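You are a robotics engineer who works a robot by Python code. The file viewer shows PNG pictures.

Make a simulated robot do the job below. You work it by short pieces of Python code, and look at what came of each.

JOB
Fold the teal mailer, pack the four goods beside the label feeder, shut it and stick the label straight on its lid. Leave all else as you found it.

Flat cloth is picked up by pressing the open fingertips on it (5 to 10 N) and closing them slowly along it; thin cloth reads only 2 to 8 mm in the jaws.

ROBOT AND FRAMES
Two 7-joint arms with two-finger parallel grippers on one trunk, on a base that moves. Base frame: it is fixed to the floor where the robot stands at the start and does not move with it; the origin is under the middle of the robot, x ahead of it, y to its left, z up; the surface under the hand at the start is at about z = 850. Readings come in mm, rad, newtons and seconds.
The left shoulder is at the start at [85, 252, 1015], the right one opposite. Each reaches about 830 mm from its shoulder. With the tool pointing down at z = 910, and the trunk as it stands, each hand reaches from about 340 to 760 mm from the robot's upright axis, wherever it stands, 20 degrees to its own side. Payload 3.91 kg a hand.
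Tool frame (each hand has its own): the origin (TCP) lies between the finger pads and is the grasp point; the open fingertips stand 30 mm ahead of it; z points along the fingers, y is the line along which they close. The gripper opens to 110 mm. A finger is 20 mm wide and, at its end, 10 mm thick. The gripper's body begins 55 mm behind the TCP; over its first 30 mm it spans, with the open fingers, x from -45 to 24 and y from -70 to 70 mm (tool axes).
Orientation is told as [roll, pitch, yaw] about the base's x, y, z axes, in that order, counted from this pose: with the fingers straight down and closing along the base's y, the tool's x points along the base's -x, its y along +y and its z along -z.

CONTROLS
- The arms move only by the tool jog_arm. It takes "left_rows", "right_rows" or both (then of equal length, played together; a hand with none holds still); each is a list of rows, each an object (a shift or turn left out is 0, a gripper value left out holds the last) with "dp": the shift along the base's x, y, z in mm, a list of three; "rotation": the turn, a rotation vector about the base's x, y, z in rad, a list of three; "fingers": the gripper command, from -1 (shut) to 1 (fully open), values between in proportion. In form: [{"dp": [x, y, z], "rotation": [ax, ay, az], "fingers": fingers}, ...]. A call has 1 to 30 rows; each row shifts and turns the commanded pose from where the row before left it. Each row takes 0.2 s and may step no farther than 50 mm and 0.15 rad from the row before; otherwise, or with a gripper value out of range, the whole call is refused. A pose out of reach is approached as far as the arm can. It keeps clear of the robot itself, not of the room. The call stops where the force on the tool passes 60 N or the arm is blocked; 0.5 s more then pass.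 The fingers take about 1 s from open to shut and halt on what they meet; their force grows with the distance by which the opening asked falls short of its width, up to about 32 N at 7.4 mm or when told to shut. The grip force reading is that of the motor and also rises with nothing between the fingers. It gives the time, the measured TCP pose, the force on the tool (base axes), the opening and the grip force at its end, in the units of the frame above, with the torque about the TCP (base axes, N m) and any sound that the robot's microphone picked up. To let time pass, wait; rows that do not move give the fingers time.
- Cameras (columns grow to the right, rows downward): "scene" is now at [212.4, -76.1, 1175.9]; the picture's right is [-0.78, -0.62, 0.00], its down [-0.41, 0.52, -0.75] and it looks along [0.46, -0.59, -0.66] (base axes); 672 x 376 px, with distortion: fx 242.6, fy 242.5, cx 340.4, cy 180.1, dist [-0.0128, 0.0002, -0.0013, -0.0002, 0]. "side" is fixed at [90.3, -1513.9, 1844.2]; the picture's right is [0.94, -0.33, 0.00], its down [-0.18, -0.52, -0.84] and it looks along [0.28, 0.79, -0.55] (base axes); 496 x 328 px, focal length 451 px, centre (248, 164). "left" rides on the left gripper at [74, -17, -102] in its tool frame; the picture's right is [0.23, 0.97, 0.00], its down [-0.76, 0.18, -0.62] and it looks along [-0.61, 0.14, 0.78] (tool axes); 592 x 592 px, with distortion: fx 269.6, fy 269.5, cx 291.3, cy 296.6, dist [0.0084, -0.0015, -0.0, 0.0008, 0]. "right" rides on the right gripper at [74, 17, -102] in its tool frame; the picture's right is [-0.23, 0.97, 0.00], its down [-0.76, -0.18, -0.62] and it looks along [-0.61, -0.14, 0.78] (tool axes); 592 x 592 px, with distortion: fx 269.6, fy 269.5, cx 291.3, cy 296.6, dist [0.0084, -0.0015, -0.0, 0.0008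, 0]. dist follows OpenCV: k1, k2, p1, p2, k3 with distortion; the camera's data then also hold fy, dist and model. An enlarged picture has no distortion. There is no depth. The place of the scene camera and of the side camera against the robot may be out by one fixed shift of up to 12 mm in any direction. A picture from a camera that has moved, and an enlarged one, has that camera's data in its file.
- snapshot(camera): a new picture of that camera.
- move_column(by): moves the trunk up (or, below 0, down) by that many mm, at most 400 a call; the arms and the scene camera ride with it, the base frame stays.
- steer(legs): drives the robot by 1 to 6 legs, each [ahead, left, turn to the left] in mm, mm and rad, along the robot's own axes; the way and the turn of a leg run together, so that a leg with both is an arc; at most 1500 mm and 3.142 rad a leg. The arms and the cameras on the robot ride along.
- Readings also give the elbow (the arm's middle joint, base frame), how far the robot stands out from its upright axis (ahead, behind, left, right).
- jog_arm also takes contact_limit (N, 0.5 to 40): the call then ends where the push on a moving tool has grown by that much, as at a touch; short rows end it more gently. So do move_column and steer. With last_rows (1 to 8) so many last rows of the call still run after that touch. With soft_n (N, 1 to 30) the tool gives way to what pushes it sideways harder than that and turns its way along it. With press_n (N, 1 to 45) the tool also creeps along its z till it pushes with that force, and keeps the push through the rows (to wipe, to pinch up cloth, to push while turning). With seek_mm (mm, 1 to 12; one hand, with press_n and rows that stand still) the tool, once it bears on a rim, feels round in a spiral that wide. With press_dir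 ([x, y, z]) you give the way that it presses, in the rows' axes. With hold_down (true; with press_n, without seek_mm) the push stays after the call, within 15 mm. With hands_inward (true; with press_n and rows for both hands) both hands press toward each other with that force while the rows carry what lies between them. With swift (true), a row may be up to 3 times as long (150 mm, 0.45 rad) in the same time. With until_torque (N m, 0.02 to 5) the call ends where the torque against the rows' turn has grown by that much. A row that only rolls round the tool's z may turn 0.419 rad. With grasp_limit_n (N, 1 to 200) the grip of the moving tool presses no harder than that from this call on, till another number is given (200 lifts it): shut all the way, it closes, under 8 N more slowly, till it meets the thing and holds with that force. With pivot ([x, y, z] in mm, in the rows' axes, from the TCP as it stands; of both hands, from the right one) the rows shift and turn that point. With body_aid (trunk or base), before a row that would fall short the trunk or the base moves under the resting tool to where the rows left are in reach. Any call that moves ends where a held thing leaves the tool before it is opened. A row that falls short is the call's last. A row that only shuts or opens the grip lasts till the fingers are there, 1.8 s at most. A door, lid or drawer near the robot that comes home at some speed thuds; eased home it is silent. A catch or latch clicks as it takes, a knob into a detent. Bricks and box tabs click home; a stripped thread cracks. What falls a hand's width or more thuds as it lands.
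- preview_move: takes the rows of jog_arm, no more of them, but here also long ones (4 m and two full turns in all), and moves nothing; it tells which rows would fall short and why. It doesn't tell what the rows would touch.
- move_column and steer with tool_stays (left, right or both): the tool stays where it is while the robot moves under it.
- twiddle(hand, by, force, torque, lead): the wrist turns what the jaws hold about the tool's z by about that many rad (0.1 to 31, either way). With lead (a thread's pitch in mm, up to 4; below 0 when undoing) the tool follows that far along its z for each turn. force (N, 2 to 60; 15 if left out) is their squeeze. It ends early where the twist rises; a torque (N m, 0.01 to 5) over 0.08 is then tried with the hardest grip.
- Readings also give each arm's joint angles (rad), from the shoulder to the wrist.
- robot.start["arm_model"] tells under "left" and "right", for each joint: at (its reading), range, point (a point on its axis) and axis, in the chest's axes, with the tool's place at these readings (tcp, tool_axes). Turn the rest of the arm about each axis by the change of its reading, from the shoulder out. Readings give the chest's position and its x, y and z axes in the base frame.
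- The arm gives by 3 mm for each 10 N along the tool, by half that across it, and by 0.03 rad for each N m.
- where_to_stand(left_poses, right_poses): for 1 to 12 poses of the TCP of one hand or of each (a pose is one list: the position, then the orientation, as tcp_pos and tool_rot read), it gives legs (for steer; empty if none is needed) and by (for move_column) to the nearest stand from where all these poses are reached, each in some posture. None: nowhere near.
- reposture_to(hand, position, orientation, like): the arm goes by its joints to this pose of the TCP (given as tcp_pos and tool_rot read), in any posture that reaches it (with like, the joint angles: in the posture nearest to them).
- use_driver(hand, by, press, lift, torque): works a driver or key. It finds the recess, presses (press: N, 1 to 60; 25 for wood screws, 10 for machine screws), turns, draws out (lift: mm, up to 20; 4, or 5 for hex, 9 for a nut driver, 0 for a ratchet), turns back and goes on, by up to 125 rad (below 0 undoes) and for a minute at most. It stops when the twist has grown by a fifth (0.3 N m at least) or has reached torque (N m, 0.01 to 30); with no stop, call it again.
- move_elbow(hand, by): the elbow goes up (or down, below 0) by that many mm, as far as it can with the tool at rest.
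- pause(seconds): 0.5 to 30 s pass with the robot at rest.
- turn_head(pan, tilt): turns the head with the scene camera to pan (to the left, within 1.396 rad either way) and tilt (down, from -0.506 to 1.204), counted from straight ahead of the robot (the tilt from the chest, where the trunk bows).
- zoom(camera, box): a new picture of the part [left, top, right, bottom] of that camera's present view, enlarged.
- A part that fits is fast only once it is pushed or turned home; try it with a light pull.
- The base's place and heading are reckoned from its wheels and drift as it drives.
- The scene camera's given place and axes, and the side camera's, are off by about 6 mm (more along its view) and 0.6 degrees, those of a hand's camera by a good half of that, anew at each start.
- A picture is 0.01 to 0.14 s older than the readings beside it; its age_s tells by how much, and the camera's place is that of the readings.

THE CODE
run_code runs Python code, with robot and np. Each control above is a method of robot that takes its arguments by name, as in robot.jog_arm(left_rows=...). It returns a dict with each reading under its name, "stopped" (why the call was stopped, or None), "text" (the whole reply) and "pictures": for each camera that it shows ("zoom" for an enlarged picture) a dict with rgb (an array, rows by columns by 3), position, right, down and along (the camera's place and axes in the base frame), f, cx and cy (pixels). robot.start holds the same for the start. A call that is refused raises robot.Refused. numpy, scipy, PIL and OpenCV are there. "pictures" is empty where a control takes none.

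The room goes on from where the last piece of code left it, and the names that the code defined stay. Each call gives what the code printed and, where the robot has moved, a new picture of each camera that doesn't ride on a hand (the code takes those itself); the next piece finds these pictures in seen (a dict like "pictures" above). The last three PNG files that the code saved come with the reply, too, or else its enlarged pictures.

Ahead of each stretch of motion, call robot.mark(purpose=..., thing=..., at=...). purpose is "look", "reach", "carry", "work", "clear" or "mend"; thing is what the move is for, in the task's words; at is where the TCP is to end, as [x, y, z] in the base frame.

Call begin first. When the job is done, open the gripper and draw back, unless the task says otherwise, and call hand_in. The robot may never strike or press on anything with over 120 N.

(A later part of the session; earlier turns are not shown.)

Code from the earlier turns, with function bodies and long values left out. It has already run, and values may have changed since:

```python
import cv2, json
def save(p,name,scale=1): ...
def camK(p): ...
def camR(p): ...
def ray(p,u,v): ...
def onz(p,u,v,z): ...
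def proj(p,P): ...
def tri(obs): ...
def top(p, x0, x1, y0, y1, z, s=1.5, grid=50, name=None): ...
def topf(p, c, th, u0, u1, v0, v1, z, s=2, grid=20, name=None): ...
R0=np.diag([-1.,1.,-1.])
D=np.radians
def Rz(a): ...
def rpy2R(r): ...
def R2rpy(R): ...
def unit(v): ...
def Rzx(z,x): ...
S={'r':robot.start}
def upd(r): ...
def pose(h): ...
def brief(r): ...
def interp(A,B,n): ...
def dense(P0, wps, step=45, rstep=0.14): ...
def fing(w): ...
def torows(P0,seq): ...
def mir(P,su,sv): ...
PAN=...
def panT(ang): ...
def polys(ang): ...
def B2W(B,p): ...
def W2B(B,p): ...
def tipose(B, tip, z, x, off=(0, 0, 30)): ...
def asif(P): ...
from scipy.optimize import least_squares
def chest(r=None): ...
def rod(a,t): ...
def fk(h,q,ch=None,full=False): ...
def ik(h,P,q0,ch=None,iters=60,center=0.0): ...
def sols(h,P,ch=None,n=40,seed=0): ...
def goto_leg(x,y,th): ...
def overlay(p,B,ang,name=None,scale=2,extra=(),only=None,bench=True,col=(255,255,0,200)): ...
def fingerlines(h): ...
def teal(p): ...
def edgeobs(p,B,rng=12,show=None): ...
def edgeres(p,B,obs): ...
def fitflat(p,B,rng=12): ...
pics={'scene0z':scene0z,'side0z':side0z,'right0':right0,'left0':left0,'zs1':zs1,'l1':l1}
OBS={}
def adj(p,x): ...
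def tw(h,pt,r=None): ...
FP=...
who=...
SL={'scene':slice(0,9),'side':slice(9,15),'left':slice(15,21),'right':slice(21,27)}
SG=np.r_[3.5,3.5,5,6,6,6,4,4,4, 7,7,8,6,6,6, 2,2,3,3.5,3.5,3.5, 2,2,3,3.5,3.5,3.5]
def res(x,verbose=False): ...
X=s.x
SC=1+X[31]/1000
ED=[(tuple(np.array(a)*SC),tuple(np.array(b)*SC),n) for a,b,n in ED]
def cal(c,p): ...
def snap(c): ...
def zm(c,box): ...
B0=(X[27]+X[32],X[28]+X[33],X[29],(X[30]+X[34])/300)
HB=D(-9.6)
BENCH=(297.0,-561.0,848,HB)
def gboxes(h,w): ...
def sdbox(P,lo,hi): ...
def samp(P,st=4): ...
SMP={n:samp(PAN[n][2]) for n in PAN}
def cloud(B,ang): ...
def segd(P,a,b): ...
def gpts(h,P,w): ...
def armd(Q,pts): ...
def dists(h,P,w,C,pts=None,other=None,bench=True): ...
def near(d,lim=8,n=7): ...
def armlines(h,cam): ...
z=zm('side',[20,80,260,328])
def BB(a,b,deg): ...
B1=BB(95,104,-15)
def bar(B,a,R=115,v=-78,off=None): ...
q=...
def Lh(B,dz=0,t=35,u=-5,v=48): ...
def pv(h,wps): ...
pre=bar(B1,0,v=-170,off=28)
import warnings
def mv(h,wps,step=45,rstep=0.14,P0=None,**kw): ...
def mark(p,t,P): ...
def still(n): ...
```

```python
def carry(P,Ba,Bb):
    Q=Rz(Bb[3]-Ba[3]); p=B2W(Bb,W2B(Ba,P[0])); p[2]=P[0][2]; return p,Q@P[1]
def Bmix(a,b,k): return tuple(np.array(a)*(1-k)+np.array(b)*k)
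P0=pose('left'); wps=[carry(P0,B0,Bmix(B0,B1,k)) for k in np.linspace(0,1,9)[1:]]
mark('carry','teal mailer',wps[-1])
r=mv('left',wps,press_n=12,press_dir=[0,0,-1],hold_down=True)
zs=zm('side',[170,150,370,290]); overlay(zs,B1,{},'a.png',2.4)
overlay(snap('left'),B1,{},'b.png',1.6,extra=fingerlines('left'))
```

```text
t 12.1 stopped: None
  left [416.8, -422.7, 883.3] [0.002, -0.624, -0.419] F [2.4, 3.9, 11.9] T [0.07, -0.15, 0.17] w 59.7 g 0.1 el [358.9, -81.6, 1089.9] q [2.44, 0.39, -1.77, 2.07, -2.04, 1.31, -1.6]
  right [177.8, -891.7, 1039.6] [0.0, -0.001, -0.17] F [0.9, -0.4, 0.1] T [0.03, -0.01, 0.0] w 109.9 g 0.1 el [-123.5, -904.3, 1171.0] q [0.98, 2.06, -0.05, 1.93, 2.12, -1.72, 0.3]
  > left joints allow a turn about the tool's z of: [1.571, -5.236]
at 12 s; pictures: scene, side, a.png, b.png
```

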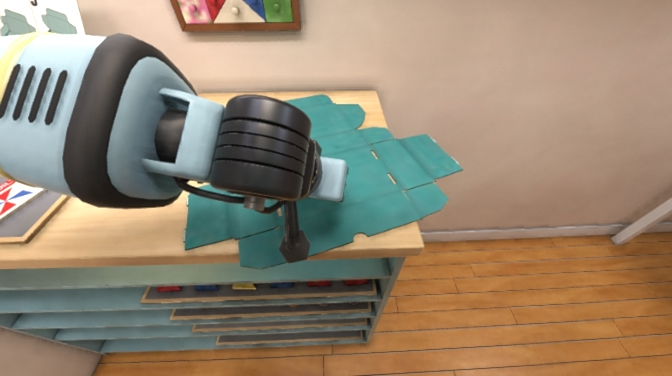

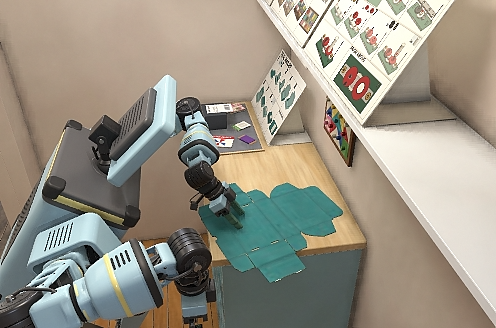

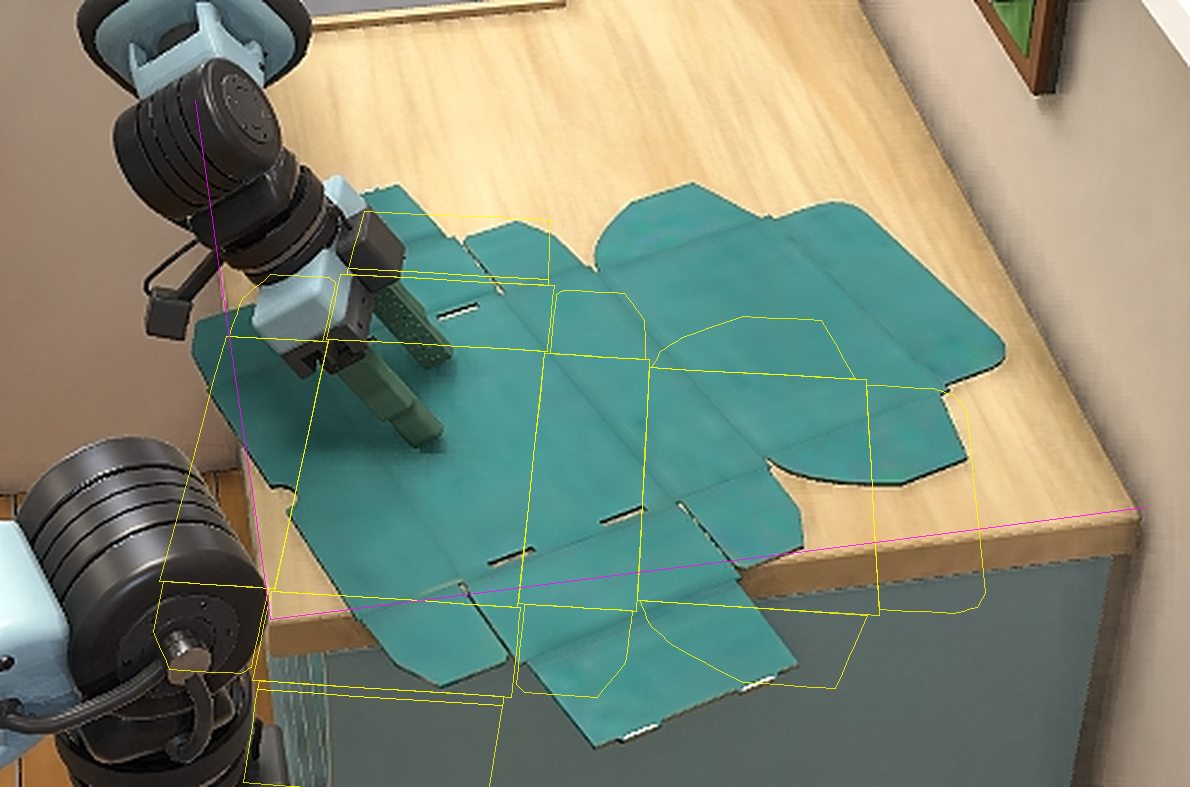

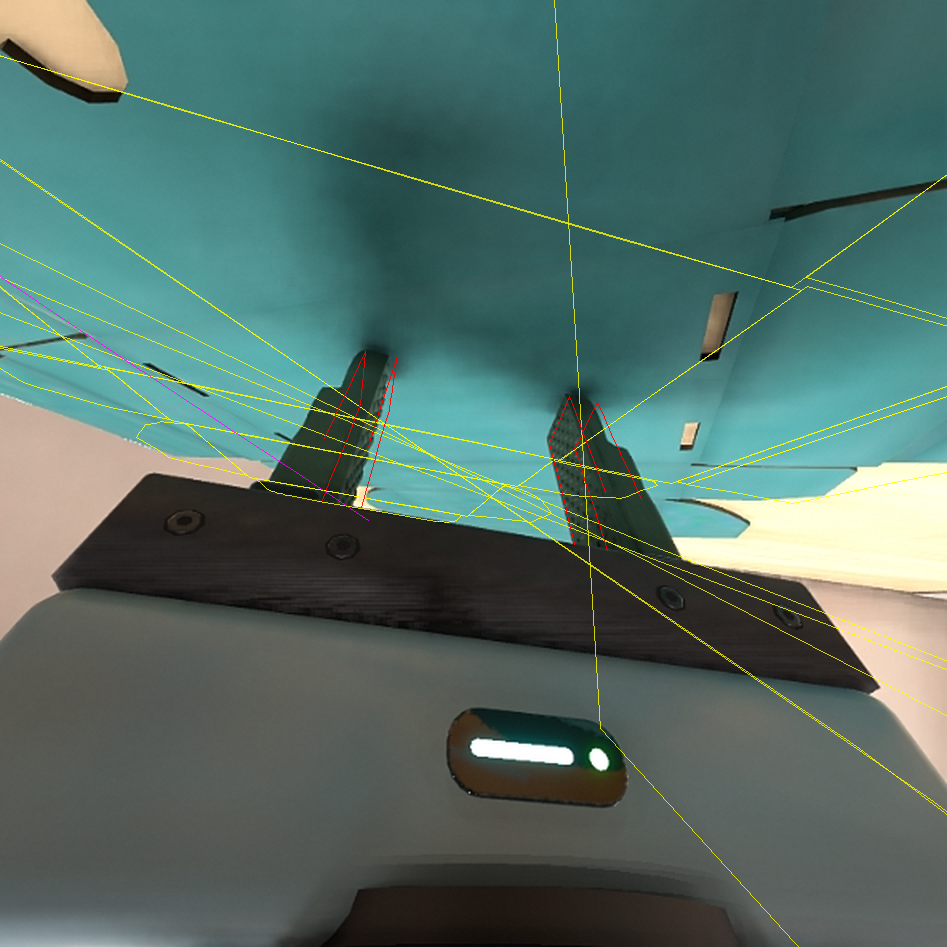

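```python
zsc=zm('scene',[170,70,480,280])
Bg=(432,-465,850,D(12))
for nm,p in(('side',zs),('scene',zsc)):
    B,obs,e=fitflat(p,Bg,16); print(nm,np.round(B[:3],1),np.degrees(B[3]).round(2),len(obs),e, W2B(BENCH,B[:3]).round(1))
    overlay(p,B,{},nm+'.png',2)
Bn=B
print(W2B(Bn,tw('left',(10,35,30))),W2B(Bn,tw('left',(10,-35,30))))
```

```text
side [ 454.4 -457.1  849.2] 7.83 116 0.13762057915999676 [137.8 128.7   1.2]
scene [ 454.1 -458.1  850.3] 7.88 112 0.21084818643138187 [137.7 127.6   2.3]
[-5.55819763 65.04124752  2.90954481] [-42.47009772   5.56437198   2.79592819]
at 12 s; pictures: side.png, scene.png
```

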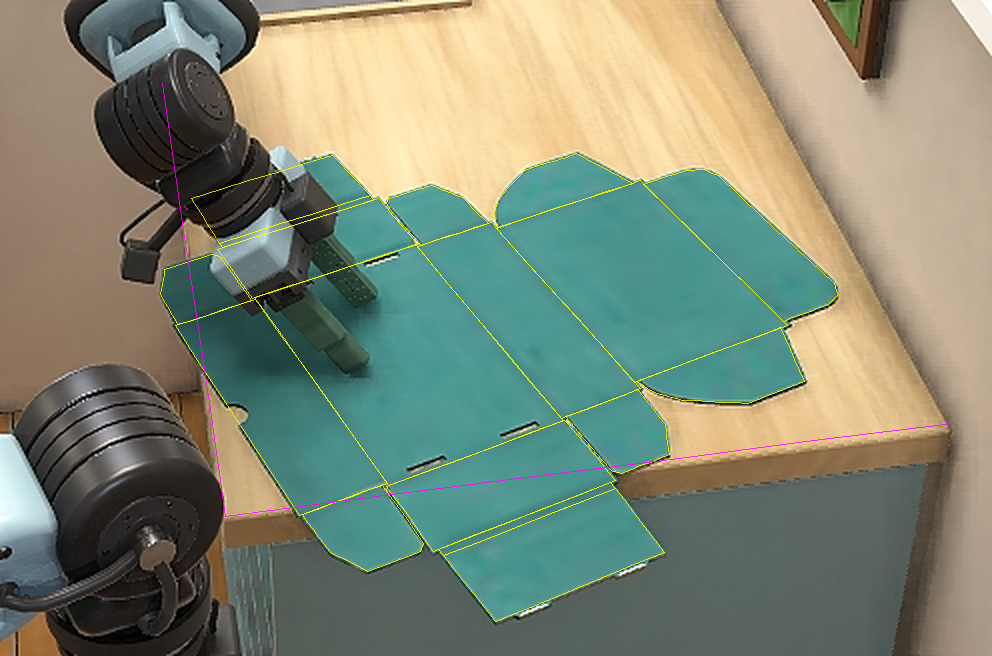

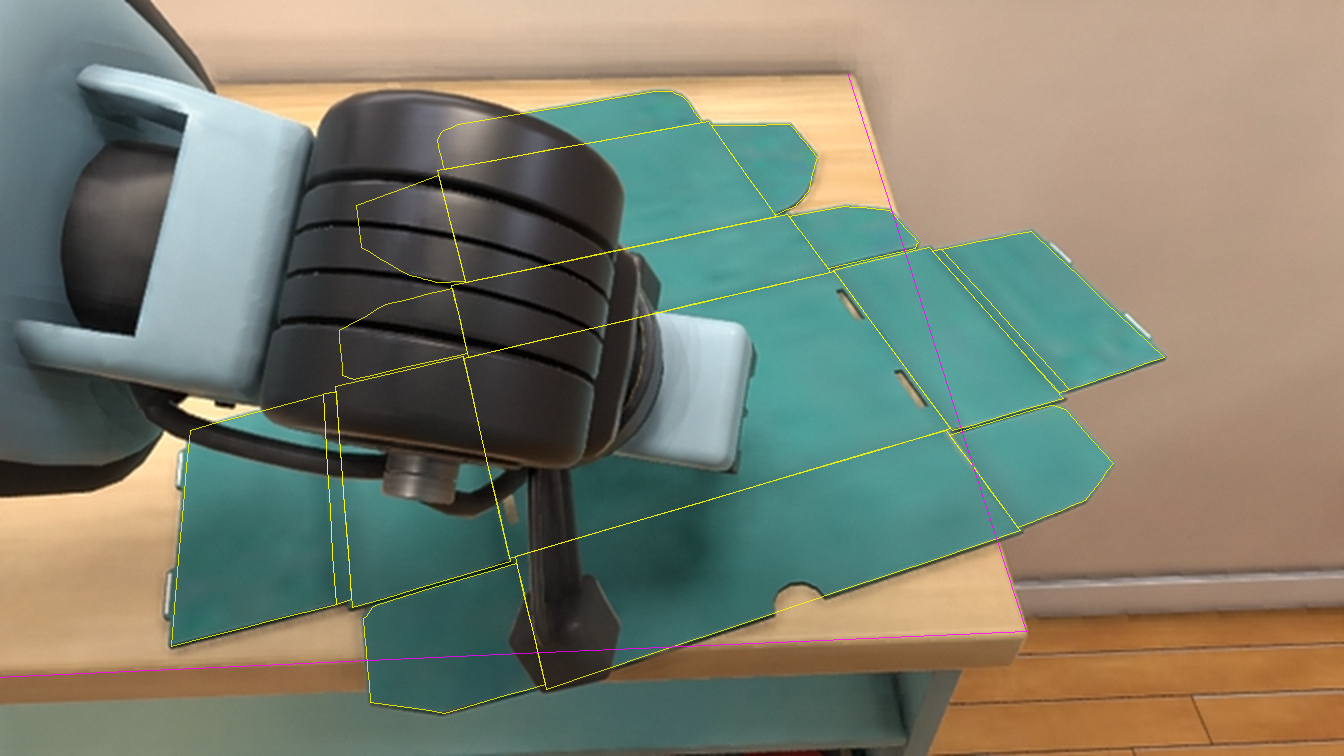

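```python
Bn=(454.2,-457.6,852.4,D(7.85)); BENCH=(297.0,-561.0,850,HB)
piv=np.array([-30,55,0.])
def turnB(B,piv,a):
    pw=B2W(B,piv); c=pw-Rz(B[3]+a)@piv; return (c[0],c[1],B[2],B[3]+a)
for d in(-32,-34,-36,-38):
    B=turnB(Bn,piv,D(d)); print(d,W2B(BENCH,B[:3]).round(0),np.degrees(B[3]-HB).round(1),W2B(BENCH,B2W(B,[180,-78,0])).round(0),W2B(B,tw('left',(10,35,30))).round(0),W2B(B,tw('left',(10,-35,30))).round(0))
Rv=Rz(D(-10))@R0
def vf(B,u,v,h,yaw=None):
    R=Rz(B[3] if yaw is None else yaw)@R0; return B2W(B,[u,v,h])-R@[0,0,30.],R
wps=[vf(Bn,85,-215,50),vf(Bn,85,-215,-12)]+[vf(turnB(Bn,piv,D(d)),72,-215,-12) for d in(0,-9,-18,-27,-35)]
print(pv('right',wps))
for w,d in zip(wps,(0,0,0,-9,-18,-27,-35)): print(w[0].round(0),near(dists('right',w,0,cloud(turnB(Bn,piv,D(d)),{}),None,('left',pose('left'),60)),30))
```

```text
-32 [108. 111.   2.] -14.6 [262. -10.   2.] [-15.  76.   1.] [-14.   6.   1.]
-34 [106. 110.   2.] -16.6 [256. -16.   2.] [-15.  76.   1.] [-13.   6.   1.]
-36 [104. 110.   2.] -18.5 [249. -21.   2.] [-16.  77.   1.] [-11.   7.   1.]
-38 [101. 110.   2.] -20.6 [243. -27.   2.] [-17.  77.   1.] [-9.  8.  1.]
right hand would fall short: row 1, 2, 3, 4 (row 1: joint 2 at its end (1 is at the shoulder); short by 95.0 mm and 0.07 rad; another posture of the arm reaches the last pose; with body_aid the robot looks for a place from which the rows are in reach)
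[ 568. -659.  932.] 
[ 568. -659.  870.] tip+/inR:13 tip-/inR:14 fin+/inR:18 fin-/inR:18 fin+/stripR:29
[ 555. -661.  870.] tip+/inR:0 tip-/inR:1 fin+/inR:13 fin-/inR:13 fin+/stripR:27 tip+/stripR:29
[ 514. -679.  870.] tip+/inR:0 tip-/inR:1 fin+/inR:13 fin-/inR:13 fin+/stripR:27 tip+/stripR:29
[ 470. -691.  870.] tip+/inR:0 tip-/inR:1 fin+/inR:13 fin-/inR:13 fin+/stripR:27 tip+/stripR:29
[ 425. -696.  870.] tip+/inR:0 tip-/inR:1 fin+/inR:13 fin-/inR:13 fin+/stripR:27 tip+/stripR:29
[ 385. -694.  870.] tip+/inR:0 tip-/inR:1 fin+/inR:13 fin-/inR:13 fin+/stripR:27 tip+/stripR:29
at 12 s; pictures: scene, side
```

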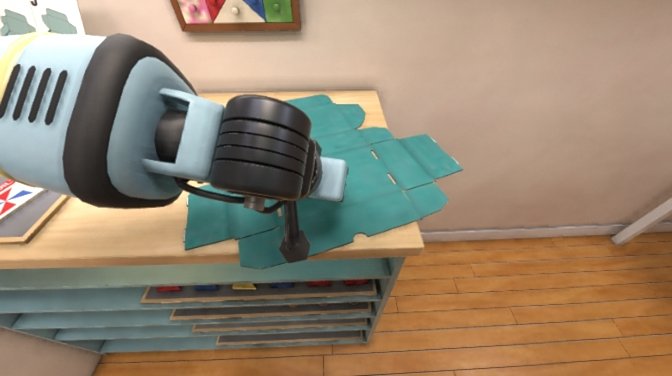

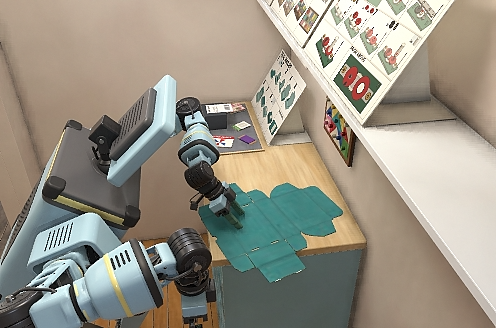

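```python
def vt(B,u,v,h,t=12,yaw=None):
    R=Rz(B[3] if yaw is None else yaw)@Rzx([np.sin(D(t)),0,-np.cos(D(t))],[-1,0,0]); return B2W(B,[u,v,h])-R@[0,0,30.],R
PA=vt(Bn,88,-215,70)
def family(h,P,q,n=14,st=0.25):
    q,e,pts=ik(h,P,q); out=[(q,e,pts)]
    for sg in(1,-1):
        qq=q.copy(); prev=None
        for k in range(n):
            p,T,pts,axs=fk(h,qq,None,True); J=np.vstack([np.cross(axs,p-pts).T/300,axs.T]); nv=np.linalg.svd(J)[2][-1]
            nv=nv*sg*np.sign(nv[2]) if prev is None else nv*np.sign(nv@prev); prev=nv
            q2,e,pts=ik(h,P,qq+st*nv)
            if np.abs(q2-qq).max()<0.02: break
            qq=q2; out.append((qq,e,pts))
    out.sort(key=lambda o:o[2][3][2])
    for q,e,pts in out: print('  ',q.round(2).tolist(),round(e,1),'elbow',pts[3].round(0))
    return out
_=family('right',PA,[2.2,0.5,-1.3,0.8,1.5,-1.6,1.3],n=7)
def jpath(h,q0,q1,w,C,n=10,other=None):
    for k in np.linspace(0,1,n+1):
        q=np.array(q0)*(1-k)+np.array(q1)*k; P,T,pts,_=fk(h,q,full=True); print(round(k,1),P.round(0),'el',pts[3].round(0),near(dists(h,(P,T),w,C,pts,other),40,4))
```

```text
[1.98, 0.19, -0.58, 1.03, 0.75, -1.99, 0.14] 0.0 elbow [ 269. -721.  976.]
   [2.02, 0.24, -0.7, 1.03, 0.87, -1.94, 0.19] 0.0 elbow [ 266. -733.  985.]
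   [2.07, 0.29, -0.86, 1.03, 1.02, -1.88, 0.24] 0.0 elbow [ 261. -747. 1001.]
   [2.14, 0.34, -1.02, 1.03, 1.17, -1.8, 0.28] 0.0 elbow [ 257. -758. 1018.]
   [2.21, 0.37, -1.19, 1.03, 1.32, -1.72, 0.3] 0.0 elbow [ 252. -766. 1037.]
   [2.29, 0.39, -1.36, 1.03, 1.46, -1.64, 0.32] 0.0 elbow [ 247. -771. 1057.]
   [2.37, 0.4, -1.53, 1.03, 1.6, -1.56, 0.32] 0.0 elbow [ 243. -773. 1077.]
   [2.45, 0.4, -1.7, 1.03, 1.73, -1.48, 0.31] 0.0 elbow [ 239. -772. 1097.]
   [2.53, 0.38, -1.87, 1.03, 1.87, -1.4, 0.3] 0.0 elbow [ 235. -767. 1117.]
   [2.61, 0.36, -2.04, 1.03, 2.02, -1.33, 0.26] 0.0 elbow [ 231. -759. 1136.]
   [2.68, 0.32, -2.21, 1.03, 2.17, -1.26, 0.22] 0.0 elbow [ 228. -748. 1154.]
   [2.74, 0.27, -2.36, 1.03, 2.32, -1.19, 0.17] 0.0 elbow [ 226. -734. 1169.]
   [2.79, 0.21, -2.52, 1.03, 2.49, -1.14, 0.1] 0.0 elbow [ 225. -718. 1182.]
at 12 s; pictures: none, as the robot has not moved
```

```python
qA=[2.14,0.34,-1.02,1.03,1.17,-1.8,0.28]
jpath('right',S['r']['right_joint angles'],qA,110,cloud(Bn,{}),10,('left',pose('left'),60))
```

```text
0.0 [ 179. -892. 1040.] el [-124. -905. 1170.] 
0.1 [ 194. -926. 1016.] el [-120. -929. 1116.] 
0.2 [ 218. -948.  985.] el [-101. -945. 1065.] 
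0.3 [ 253. -955.  952.] el [ -69. -952. 1019.] 
0.4 [ 298. -947.  922.] el [ -26. -951.  982.] 
0.5 [ 349. -924.  899.] el [  25. -940.  957.] 
0.6 [ 403. -887.  887.] el [  80. -920.  946.] 
0.7 [ 454. -839.  886.] el [ 134. -891.  947.] 
0.8 [ 500. -783.  898.] el [ 184. -854.  961.] tip+/inR:38
0.9 [ 538. -722.  920.] el [ 226. -810.  986.] 
1.0 [ 565. -661.  952.] el [ 256. -759. 1018.]
at 12 s; pictures: none, as the robot has not moved
```

```python
mark('reach','teal mailer side wall',vt(Bn,88,-215,-12))
r=brief(robot.reposture_to(hand='right',position=PA[0].tolist(),orientation=R2rpy(PA[1]).tolist(),like=qA))
wps=[vt(Bn,88,-215,25)+(0,16),vt(Bn,86,-215,-12)+(0,16)]
arc=[vt(turnB(Bn,piv,D(d)),74,-215,-12) for d in np.linspace(0,-35,10)]
print(pv('right',wps+arc))
for w,d in zip(wps+arc[::3],(0,0,0,-35/3,-70/3,-35)): print(w[0].round(0),near(dists('right',w[:2],0,cloud(turnB(Bn,piv,D(d)),{}),None,('left',pose('left'),60)),20))
```

```text
t 16.8 stopped: None
  left [416.4, -423.2, 883.1] [0.0, -0.62, -0.424] F [2.5, 2.5, 11.8] T [0.02, -0.17, 0.07] w 59.8 g 0.1 el [357.8, -77.6, 1094.0] q [2.44, 0.39, -1.76, 2.07, -2.03, 1.31, -1.6]
  right [564.5, -658.3, 951.9] [-0.003, -0.213, 0.135] F [0.6, -0.3, -0.8] T [0.0, 0.04, 0.04] w 109.9 g 0.1 el [253.2, -759.4, 1015.8] q [2.14, 0.34, -1.02, 1.03, 1.17, -1.8, 0.28]
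every row is in reach
[ 565. -659.  907.] 
[ 563. -660.  870.] tip+/inR:11 tip-/inR:12 fin+/inR:13 fin-/inR:13
[ 551. -661.  870.] tip+/inR:-1 tip-/inR:-0 fin+/inR:10 fin-/inR:10
[ 497. -683.  870.] tip+/inR:-1 tip-/inR:-0 fin+/inR:10 fin-/inR:10
[ 439. -694.  870.] tip+/inR:-1 tip-/inR:-0 fin-/inR:10 fin+/inR:10
[ 381. -692.  870.] tip+/inR:-1 tip-/inR:-0 fin+/inR:10 fin-/inR:10
at 17 s; pictures: scene, side
```

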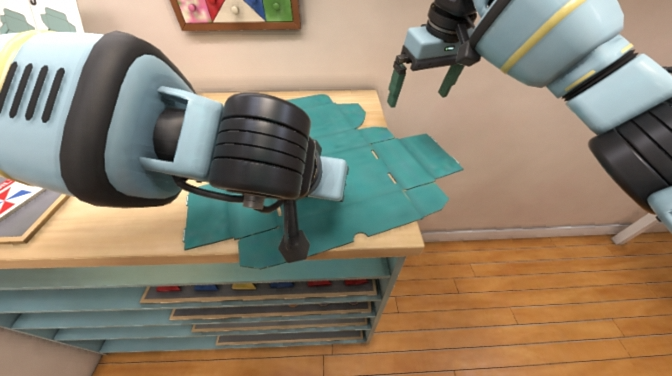

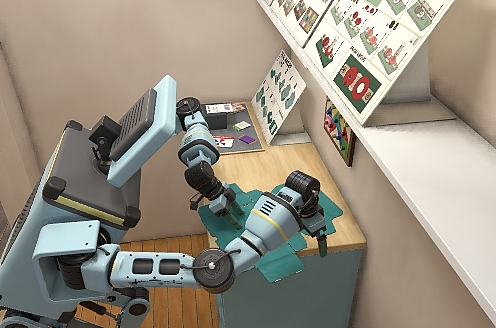

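```python
wps=[vt(Bn,88,-215,25)+(0,9),vt(Bn,86,-215,-18)+(0,16)]
arc=[vt(turnB(Bn,piv,D(d)),76,-215,-18) for d in np.linspace(0,-34,11)]
mark('work','teal mailer',arc[-1])
r=mv('right',wps+arc)
Bp=turnB(Bn,piv,D(-34))
zs=zm('side',[170,150,370,290]); zsc=zm('scene',[170,70,480,280])
overlay(zs,Bp,{},'a.png',2); overlay(zsc,Bp,{},'b.png',2)
```

```text
t 21.2 stopped: None
  left [413.7, -425.5, 882.4] [-0.001, -0.614, -0.431] F [-3.5, 1.8, 12.6] T [0.08, 0.0, -0.06] w 59.8 g 0.1 el [362.0, -78.1, 1093.4] q [2.44, 0.39, -1.77, 2.07, -2.03, 1.3, -1.61]
  right [386.7, -697.1, 863.2] [0.001, -0.21, -0.45] F [2.4, -1.1, 0.7] T [-0.01, -0.05, -0.01] w 0.0 g 24.8 el [142.3, -889.1, 963.9] q [1.89, 0.86, -1.11, 1.97, 1.28, -1.81, 1.28]
  > right joints allow a turn about the tool's z of: [1.745, -4.189]
at 21 s; pictures: scene, side, a.png, b.png
```

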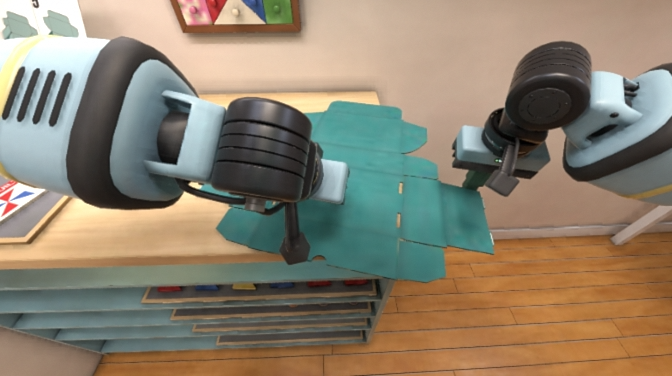

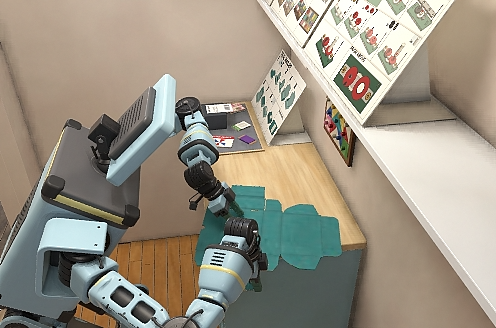

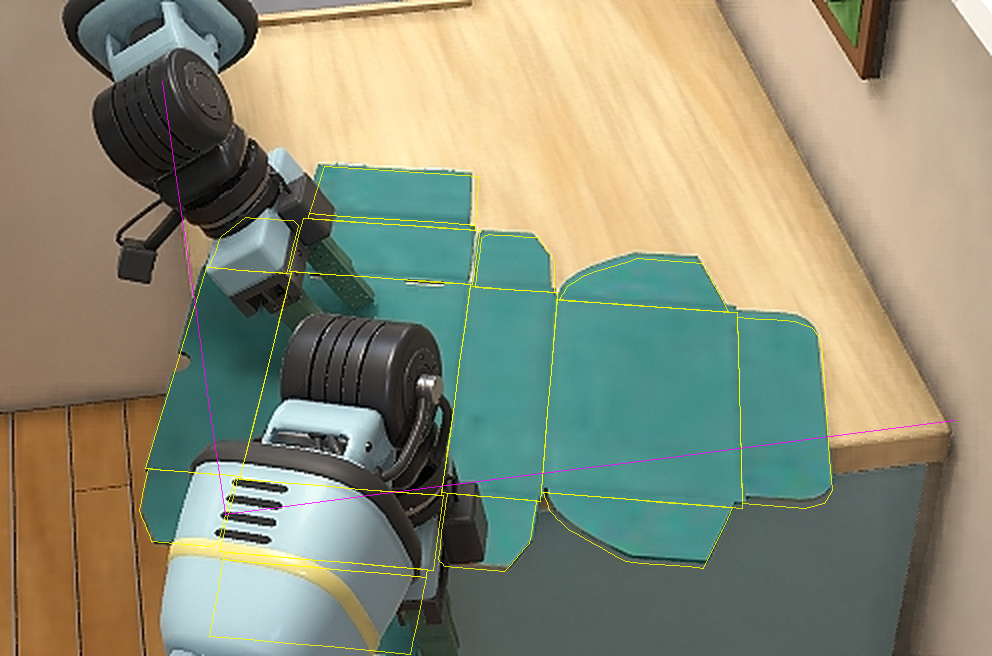

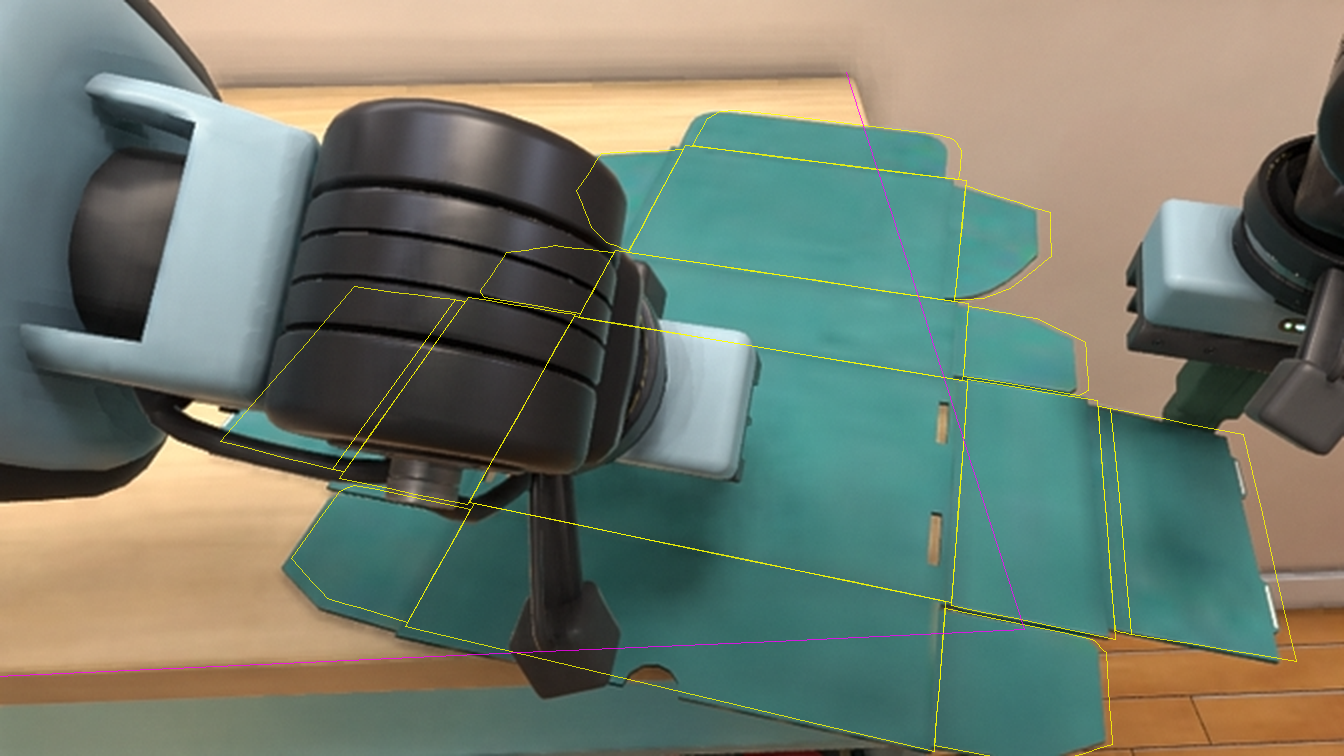

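```python
def res2(x):
    out=[x[:27]/SG]; b=x[27:31]; sc=1+x[31]/1000; dr=x[32:35]; out.append(dr/[4,4,1.5]); out.append([(b[2]-852.2)/0.15])
    Bs=[(b[0],b[1],b[2],b[3]/300),(b[0]+dr[0],b[1]+dr[1],b[2],(b[3]+dr[2])/300)]
    for k,(c,e) in who.items():
        o=[(P*sc,T,U) for P,T,U in OBS[k]]; out.append(edgeres(adj(pics[k],x[SL[c]]),Bs[e],o))
    for c,p,P,uv,s in FP:
        if c=='side': P=B2W(Bs[0],W2B(Bs[1],P))
        pp=adj(p,x[SL[c]]); e=(proj(pp,P)[0]-(np.array(uv)/s-0.5))*np.linalg.norm(P-pp['position'])/p['f']; out.append(e/(1.5 if c=='side' else 0.4))
    return np.concatenate(out)
s=least_squares(res2,X,loss='soft_l1'); X2=s.x
for c in SL: print(c,X2[SL[c]].round(1))
print(X2[27:].round(1),s.cost)
k=(1+X2[31]/1000)/SC; SC*=k; print(SC)
for n,(par,h,P) in list(PAN.items()): PAN[n]=(par,None if h is None else (h[0],h[1]*k,h[2]),[(a*k,b*k) for a,b in P])
ED=[(tuple(np.array(a)*k),tuple(np.array(b)*k),n) for a,b,n in ED]; SMP={n:samp(PAN[n][2]) for n in PAN}
CAL={c:X2[SL[c]].copy() for c in SL}; DRIFT=[X2[32],X2[33]]
zs=zm('side',[170,150,370,290]); zsc=zm('scene',[190,80,520,300])
for nm,p in(('side',zs),('scene',zsc)):
    B,obs,e=fitflat(p,Bp,10); print(nm,np.round(B[:3],1),np.degrees(B[3]).round(2),len(obs),e, W2B(BENCH,B[:3]).round(1)); overlay(p,B,{},nm+'.png',2)
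print(W2B(B,tw('left',(10,35,30))),W2B(B,tw('left',(10,-35,30))),W2B(BENCH,B2W(B,[180,-78,0])),S['r']['robot x, y, heading'],S['r']['chest position'])
for n in('base','front','back','lid','tuck','wingL','eBL','sideL','inL'): print(n,np.round(PAN[n][2],1).tolist())
```

```text
scene [ 4.6 -0.3  8.9  1.6 -0.8 -3.4 -3.7  1.2 -2.3]
side [-6.7  6.4 19.7 -4.2 -4.6  2.8]
left [-3.5  2.5 -0.1 -3.1 -4.6 -6. ]
right [-1.9  0.6  1.2  1.5  5.2  2.7]
[ 4.824e+02 -4.376e+02  8.521e+02  7.050e+01 -3.220e+01 -4.200e+00
 -1.700e+00  1.000e-01] 46.157012215087924
0.9678393491839397
side [ 419.  -465.   851.4] -24.91 83 0.17541384554119466 [104.3 115.    1.4]
scene [ 419.7 -465.5  851.4] -25.12 94 0.21647087707465681 [105.  114.7   1.4]
[-13.5258304   68.68305351   0.70856136] [-13.04088997  -1.31524332   0.76577585] [257.59675117  -8.67853135   1.38092914] [-89.1, -353.3, -0.167] [-23.7, -367.6, 1028.4]
base [[-65.3, -106.0], [65.3, -106.0], [65.3, 106.0], [-65.3, 106.0]]
front [[-65.3, -103.6], [-127.8, -103.6], [-127.8, 103.6], [-65.3, 103.6]]
back [[65.3, -103.6], [128.2, -103.6], [128.2, 103.6], [65.3, 103.6]]
lid [[128.2, -95.8], [256.0, -95.8], [256.0, 95.8], [128.2, 95.8]]
tuck [[256.0, -91.0], [295.2, -91.0], [307.8, -85.2], [313.1, -73.6], [313.1, 73.6], [307.8, 85.2], [295.2, 91.0], [256.0, 91.0]]
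wingL [[129.7, 95.8], [134.5, 111.3], [147.1, 125.8], [183.9, 149.0], [231.3, 149.0], [249.7, 95.8]]
eBL [[68.7, 103.6], [68.7, 160.7], [73.6, 165.5], [110.3, 165.5], [123.9, 140.3], [125.8, 103.6]]
sideL [[-66.8, 106.0], [-66.8, 169.4], [66.8, 169.4], [66.8, 106.0]]
inL [[-62.9, 175.5], [-60.0, 236.2], [60.0, 236.2], [62.9, 175.5]]
at 21 s; pictures: side.png, scene.png
```

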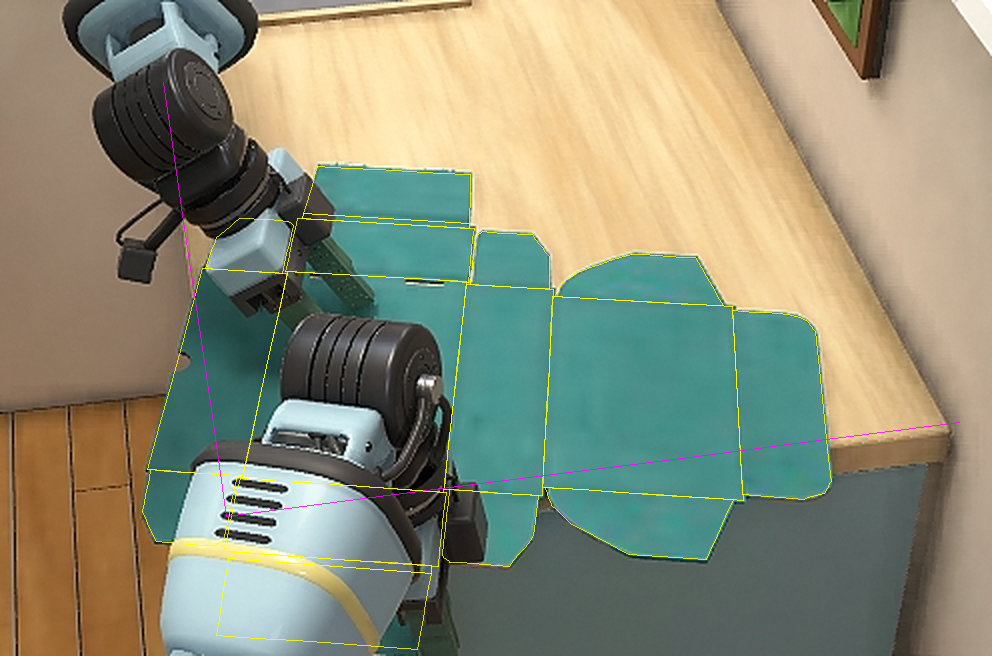

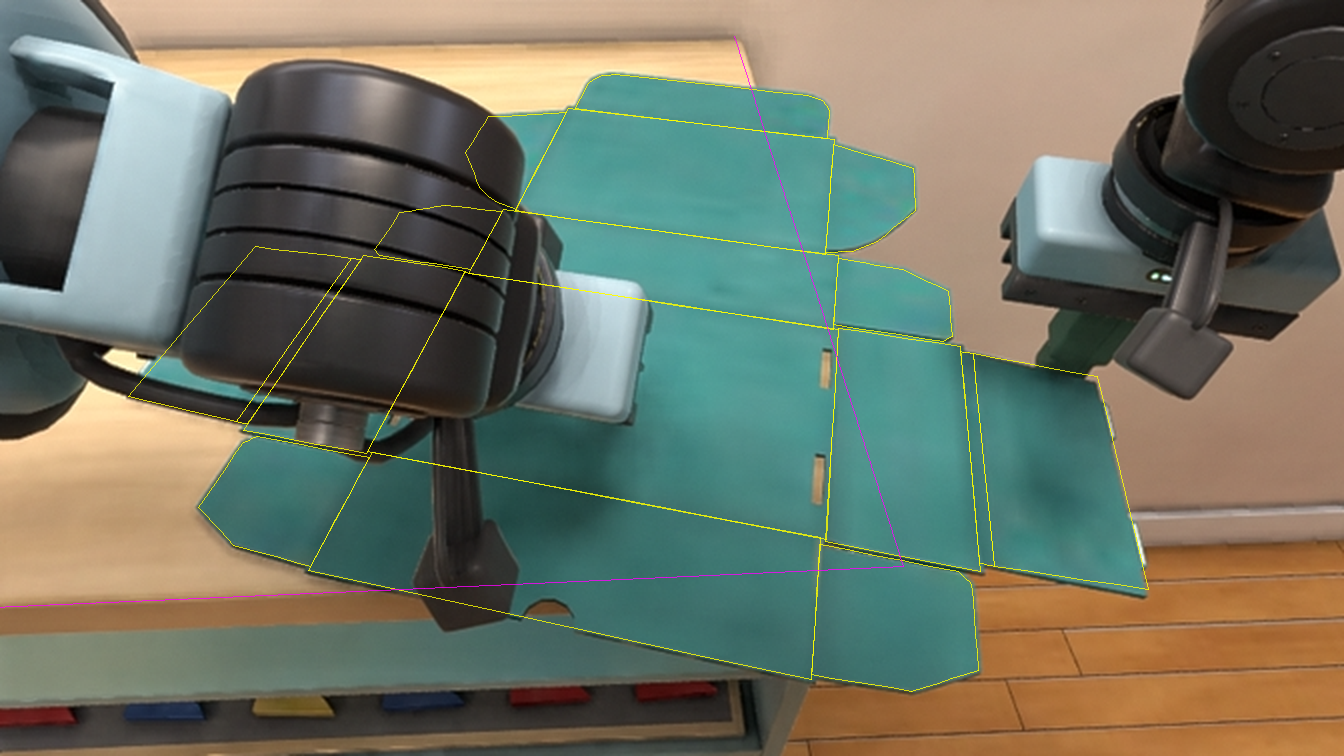

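```python
c=onz(zs,226/2,516/2,850); f=onz(zs,951/2,429/2,850); print(c,f,np.degrees(np.arctan2((f-c)[1],(f-c)[0])))
f2=onz(zsc,742/2,40/2,850); print(f2)
B1=(419.4,-465.3,852.0,D(-25.0))
def bar(B,a,R=125,v=-81,off=None):
    s,c=np.sin(D(a)),np.cos(D(a)); o=2.5+10*abs(c)+13*abs(s) if off is None else off
    return tipose(B,[65.3+R*c+o*s,v,R*s-o*c],[0,1,0],[0,0,1])
def chk(h,wps,B,angs,w=0,lim=12,other=None,step=45,rstep=0.14,every=1,P0=None,q=None,skip=()):
    P0=P0 or pose(h); q=np.array(S['r'][h+'_joint angles']) if q is None else q; A=P0; i=0
    if isinstance(angs,dict): angs=[angs]*len(wps)
    pa=angs[0]
    for wp,an in zip(wps,angs):
        seq=dense(A,[wp],step,rstep)
        for j,P in enumerate(seq):
            if P[2] is not None: w=P[2]
            q,e,pts=ik(h,P[:2],q); i+=1; k=(j+1)/len(seq)
            if (i%every==0) or j==len(seq)-1:
                aa={n:pa.get(n,0)*(1-k)+an.get(n,0)*k for n in set(pa)|set(an)}
                d=dists(h,P[:2],w,cloud(B,aa),pts,other); d={k_:v for k_,v in d.items() if not any(s_ in k_ for s_ in skip)}
                print(i,W2B(B,P[0]+P[1]@[0,0,30]).round(0),'q',q.round(1).tolist(),'' if e<1 else f'ERR{e:.0f}',near(d,lim,6))
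        A=wp; pa=an
    return q
P0=pose('right'); Pb=bar(B1,0,v=-150,off=30)
mid=interp(P0,Pb,2)[0]; mid=(B2W(B1,[160,-215,-25])-mid[1]@[0,0,30.],mid[1])
wps=[mid,Pb,bar(B1,0,off=26)]+[bar(B1,a) for a in range(0,121,15)]
print(pv('right',wps))
_=chk('right',wps,B1,[{}]*3+[{'back':a} for a in range(0,121,15)],other=('left',pose('left'),60),every=2)
```

```text
[ 297.13326792 -561.46053978  850.        ] [ 771.91545418 -646.95051031  850.        ] -10.207384207818773
[ 769.97881485 -647.01234063  850.        ]
every row is in reach
2 [  95. -222.  -22.] q [1.9, 0.9, -1.0, 1.8, 1.4, -1.7, 1.3]  
4 [ 115. -220.  -24.] q [1.8, 0.8, -1.0, 1.6, 1.6, -1.7, 1.3]  
6 [ 137. -217.  -25.] q [1.8, 0.8, -0.9, 1.4, 1.7, -1.6, 1.3]  
8 [ 160. -215.  -25.] q [1.8, 0.7, -0.9, 1.1, 1.9, -1.6, 1.3]  
10 [ 166. -197.  -27.] q [1.7, 0.7, -0.8, 1.0, 2.0, -1.6, 1.3]  
12 [ 173. -180.  -28.] q [1.6, 0.7, -0.7, 1.0, 2.1, -1.5, 1.4]  
14 [ 181. -164.  -29.] q [1.5, 0.7, -0.6, 1.0, 2.3, -1.4, 1.5]  
16 [ 190. -150.  -30.] q [1.4, 0.6, -0.6, 1.0, 2.4, -1.2, 1.6]  
18 [190. -81. -26.] q [1.4, 0.5, -0.6, 1.0, 2.3, -1.1, 1.6]  tip-/bench:11
19 [190. -81. -12.] q [1.4, 0.5, -0.6, 1.1, 2.3, -1.1, 1.7]  fin+/wingR:2 fin-/wingR:2 tip+/lid:2 tip-/lid:2 tip+/wingR:2 tip-/wingR:2
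20 [190. -81.  17.] q [1.5, 0.6, -0.6, 1.1, 2.3, -1.1, 1.7]  fin-/wingR:1 tip-/wingR:3 tip-/lid:3 fin+/wingR:5 tip+/wingR:6 tip+/lid:6
21 [182. -81.  47.] q [1.5, 0.6, -0.6, 1.2, 2.3, -1.0, 1.8]  fin-/wingR:1 tip-/wingR:4 tip-/lid:4 fin+/wingR:8 tip+/wingR:9 tip+/lid:9
22 [167. -81.  75.] q [1.5, 0.6, -0.6, 1.4, 2.3, -1.0, 1.9]  fin-/wingR:1 tip-/lid:5 tip-/wingR:5 fin-/lid:10 fin+/wingR:11 tip+/wingR:12
23 [144. -81.  99.] q [1.5, 0.7, -0.6, 1.5, 2.3, -0.9, 2.0]  fin-/wingR:0 tip-/lid:5 tip-/wingR:5 fin-/lid:10
24 [115. -81. 116.] q [1.5, 0.8, -0.6, 1.6, 2.3, -0.8, 2.1]  fin-/wingR:1 tip-/wingR:5 tip-/lid:5 fin-/lid:10
25 [ 81. -81. 125.] q [1.4, 0.8, -0.6, 1.8, 2.2, -0.8, 2.2]  fin-/wingR:0 tip-/wingR:5 tip-/lid:5 fin-/lid:10
26 [ 50. -81. 125.] q [1.4, 0.9, -0.6, 1.9, 2.2, -0.7, 2.2]  fin-/wingR:0 tip-/wingR:5 tip-/lid:5 fin-/lid:10
27 [ 19. -81. 118.] q [1.3, 0.9, -0.6, 2.0, 2.2, -0.6, 2.2]  fin-/wingR:1 tip-/wingR:5 tip-/lid:5 fin-/lid:10
at 21 s; pictures: scene, side
```

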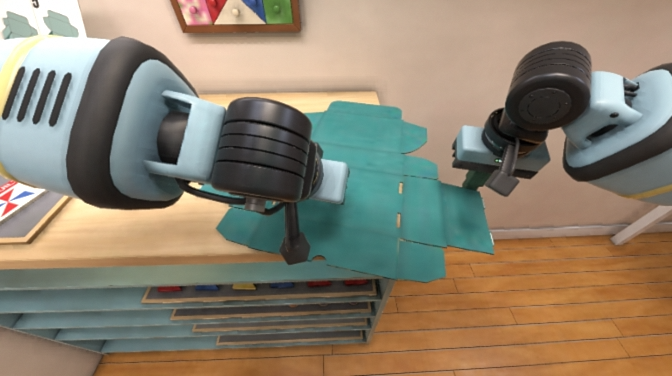

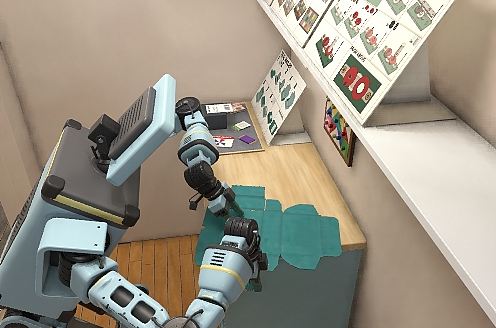

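```python
BENCH=(297.0,-561.3,849.6,D(-9.9))
mark('reach','teal mailer lid',bar(B1,0,off=26))
r=mv('right',[mid,Pb,bar(B1,0,off=24)+(None,25)])
if r['stopped'] is None:
    mark('work','teal mailer back wall',bar(B1,120))
    r=mv('right',[bar(B1,a) for a in range(0,61,10)])
def look(B,ang,box_side=(170,120,370,290),box_scene=(170,20,520,300),ov=True):
    global zs,zsc
    zs=zm('side',box_side); zsc=zm('scene',box_scene)
    overlay(zs,B if ov else None,ang,'a.png',2,bench=False); overlay(zsc,B if ov else None,ang,'b.png',2,bench=False)
look(B1,{'back':60})
```

```text
t 25.4 stopped: None
  left [413.8, -425.6, 882.3] [-0.001, -0.614, -0.429] F [-2.0, 2.2, 11.6] T [0.07, -0.04, -0.04] w 59.8 g 0.0 el [360.1, -79.9, 1091.3] q [2.44, 0.39, -1.76, 2.07, -2.03, 1.31, -1.61]
  right [544.9, -643.4, 829.8] [-2.753, 1.563, 1.523] F [0.3, 0.2, 0.0] T [-0.02, 0.02, -0.01] w 0.0 g 24.7 el [159.9, -805.0, 829.0] q [1.42, 0.51, -0.61, 1.07, 2.31, -1.1, 1.65]
  > right joints allow a turn about the tool's z of: [1.571, -4.712]
t 27.2 stopped: None
  left [413.5, -424.0, 882.7] [-0.003, -0.614, -0.426] F [-2.4, 1.1, 11.8] T [0.09, -0.07, 0.09] w 59.8 g 0.0 el [360.1, -79.9, 1091.3] q [2.44, 0.39, -1.76, 2.07, -2.03, 1.31, -1.6]
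  right [503.4, -627.9, 948.8] [-0.064, 1.57, -2.075] F [1.6, -0.6, -1.0] T [0.0, 0.05, -0.01] w 0.0 g 25.3 el [130.2, -856.5, 863.1] q [1.48, 0.71, -0.64, 1.51, 2.28, -0.9, 2.01]
  > right joints allow a turn about the tool's z of: [1.222, -5.236]
at 27 s; pictures: scene, side, a.png, b.png
```

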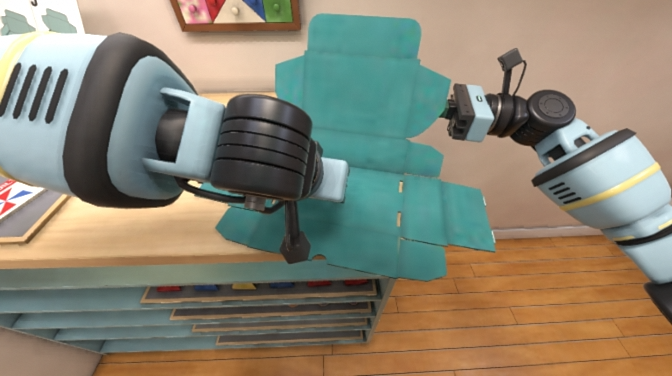

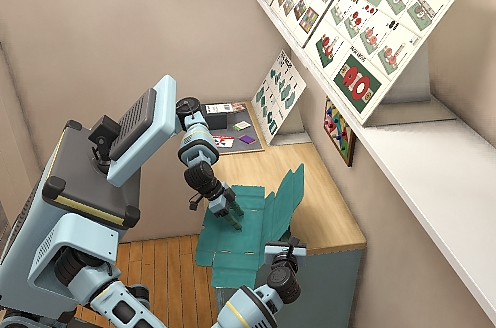

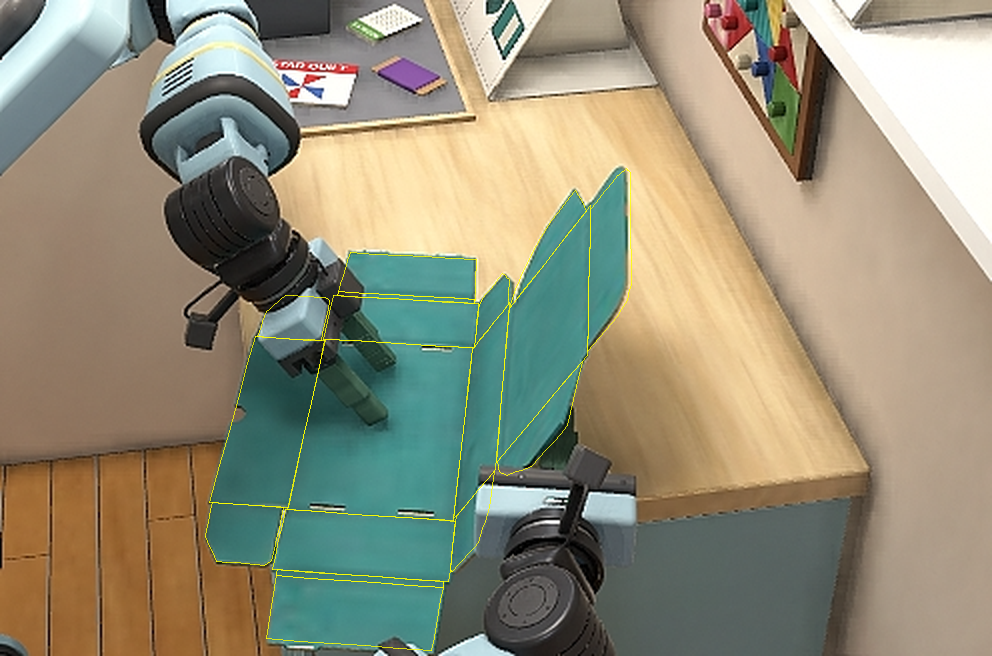

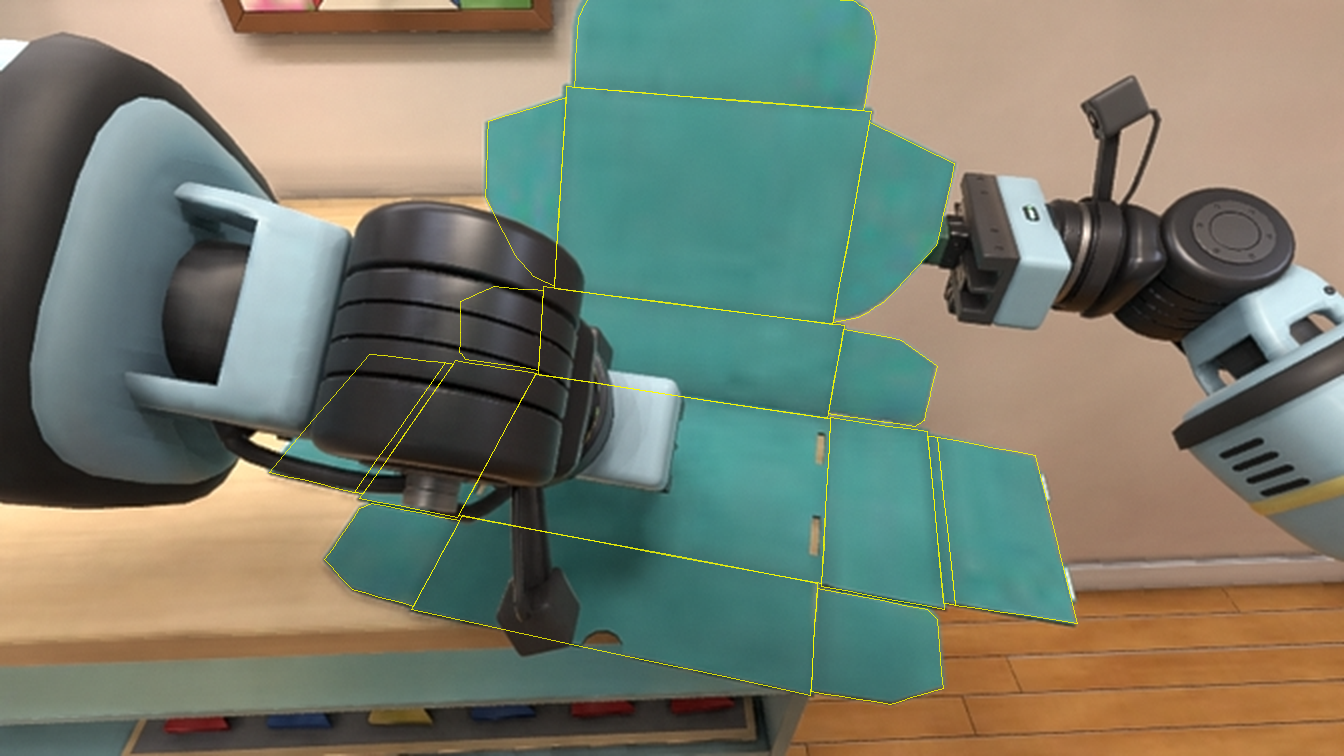

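```python
r=mv('right',[bar(B1,a) for a in range(70,121,10)])
zs_a=zm('side',(170,120,370,290)); overlay(zs_a,B1,{'back':120},'c.png',2,bench=False)
r=mv('right',[bar(B1,a) for a in (105,92,80)])
look(B1,{'back':90})
```

```text
t 28.8 stopped: None
  left [413.5, -424.0, 882.7] [-0.003, -0.616, -0.426] F [-2.4, 0.5, 11.2] T [0.08, -0.03, 0.08] w 59.8 g 0.2 el [360.1, -79.9, 1091.3] q [2.44, 0.39, -1.76, 2.07, -2.02, 1.31, -1.61]
  right [390.1, -574.6, 971.3] [0.681, 1.57, -1.324] F [1.8, 0.9, 0.9] T [-0.01, -0.01, -0.02] w 0.0 g 24.6 el [62.3, -904.0, 875.4] q [1.34, 0.95, -0.65, 2.06, 2.22, -0.59, 2.24]
  > right joints allow a turn about the tool's z of: [1.222, -5.411]
t 29.8 stopped: None
  left [413.5, -424.0, 882.7] [-0.003, -0.614, -0.426] F [-1.9, -0.2, 11.6] T [0.06, -0.06, 0.07] w 59.8 g 0.1 el [360.1, -79.9, 1091.3] q [2.44, 0.39, -1.76, 2.07, -2.02, 1.31, -1.61]
  right [467.5, -608.0, 971.0] [1.059, 1.57, -0.945] F [1.0, 0.0, 0.0] T [-0.03, 0.01, 0.0] w 0.0 g 24.4 el [111.8, -875.2, 868.2] q [1.45, 0.79, -0.64, 1.71, 2.26, -0.8, 2.13]
  > right joints allow a turn about the tool's z of: [1.222, -5.236]
at 30 s; pictures: scene, side, c.png, a.png, b.png
```

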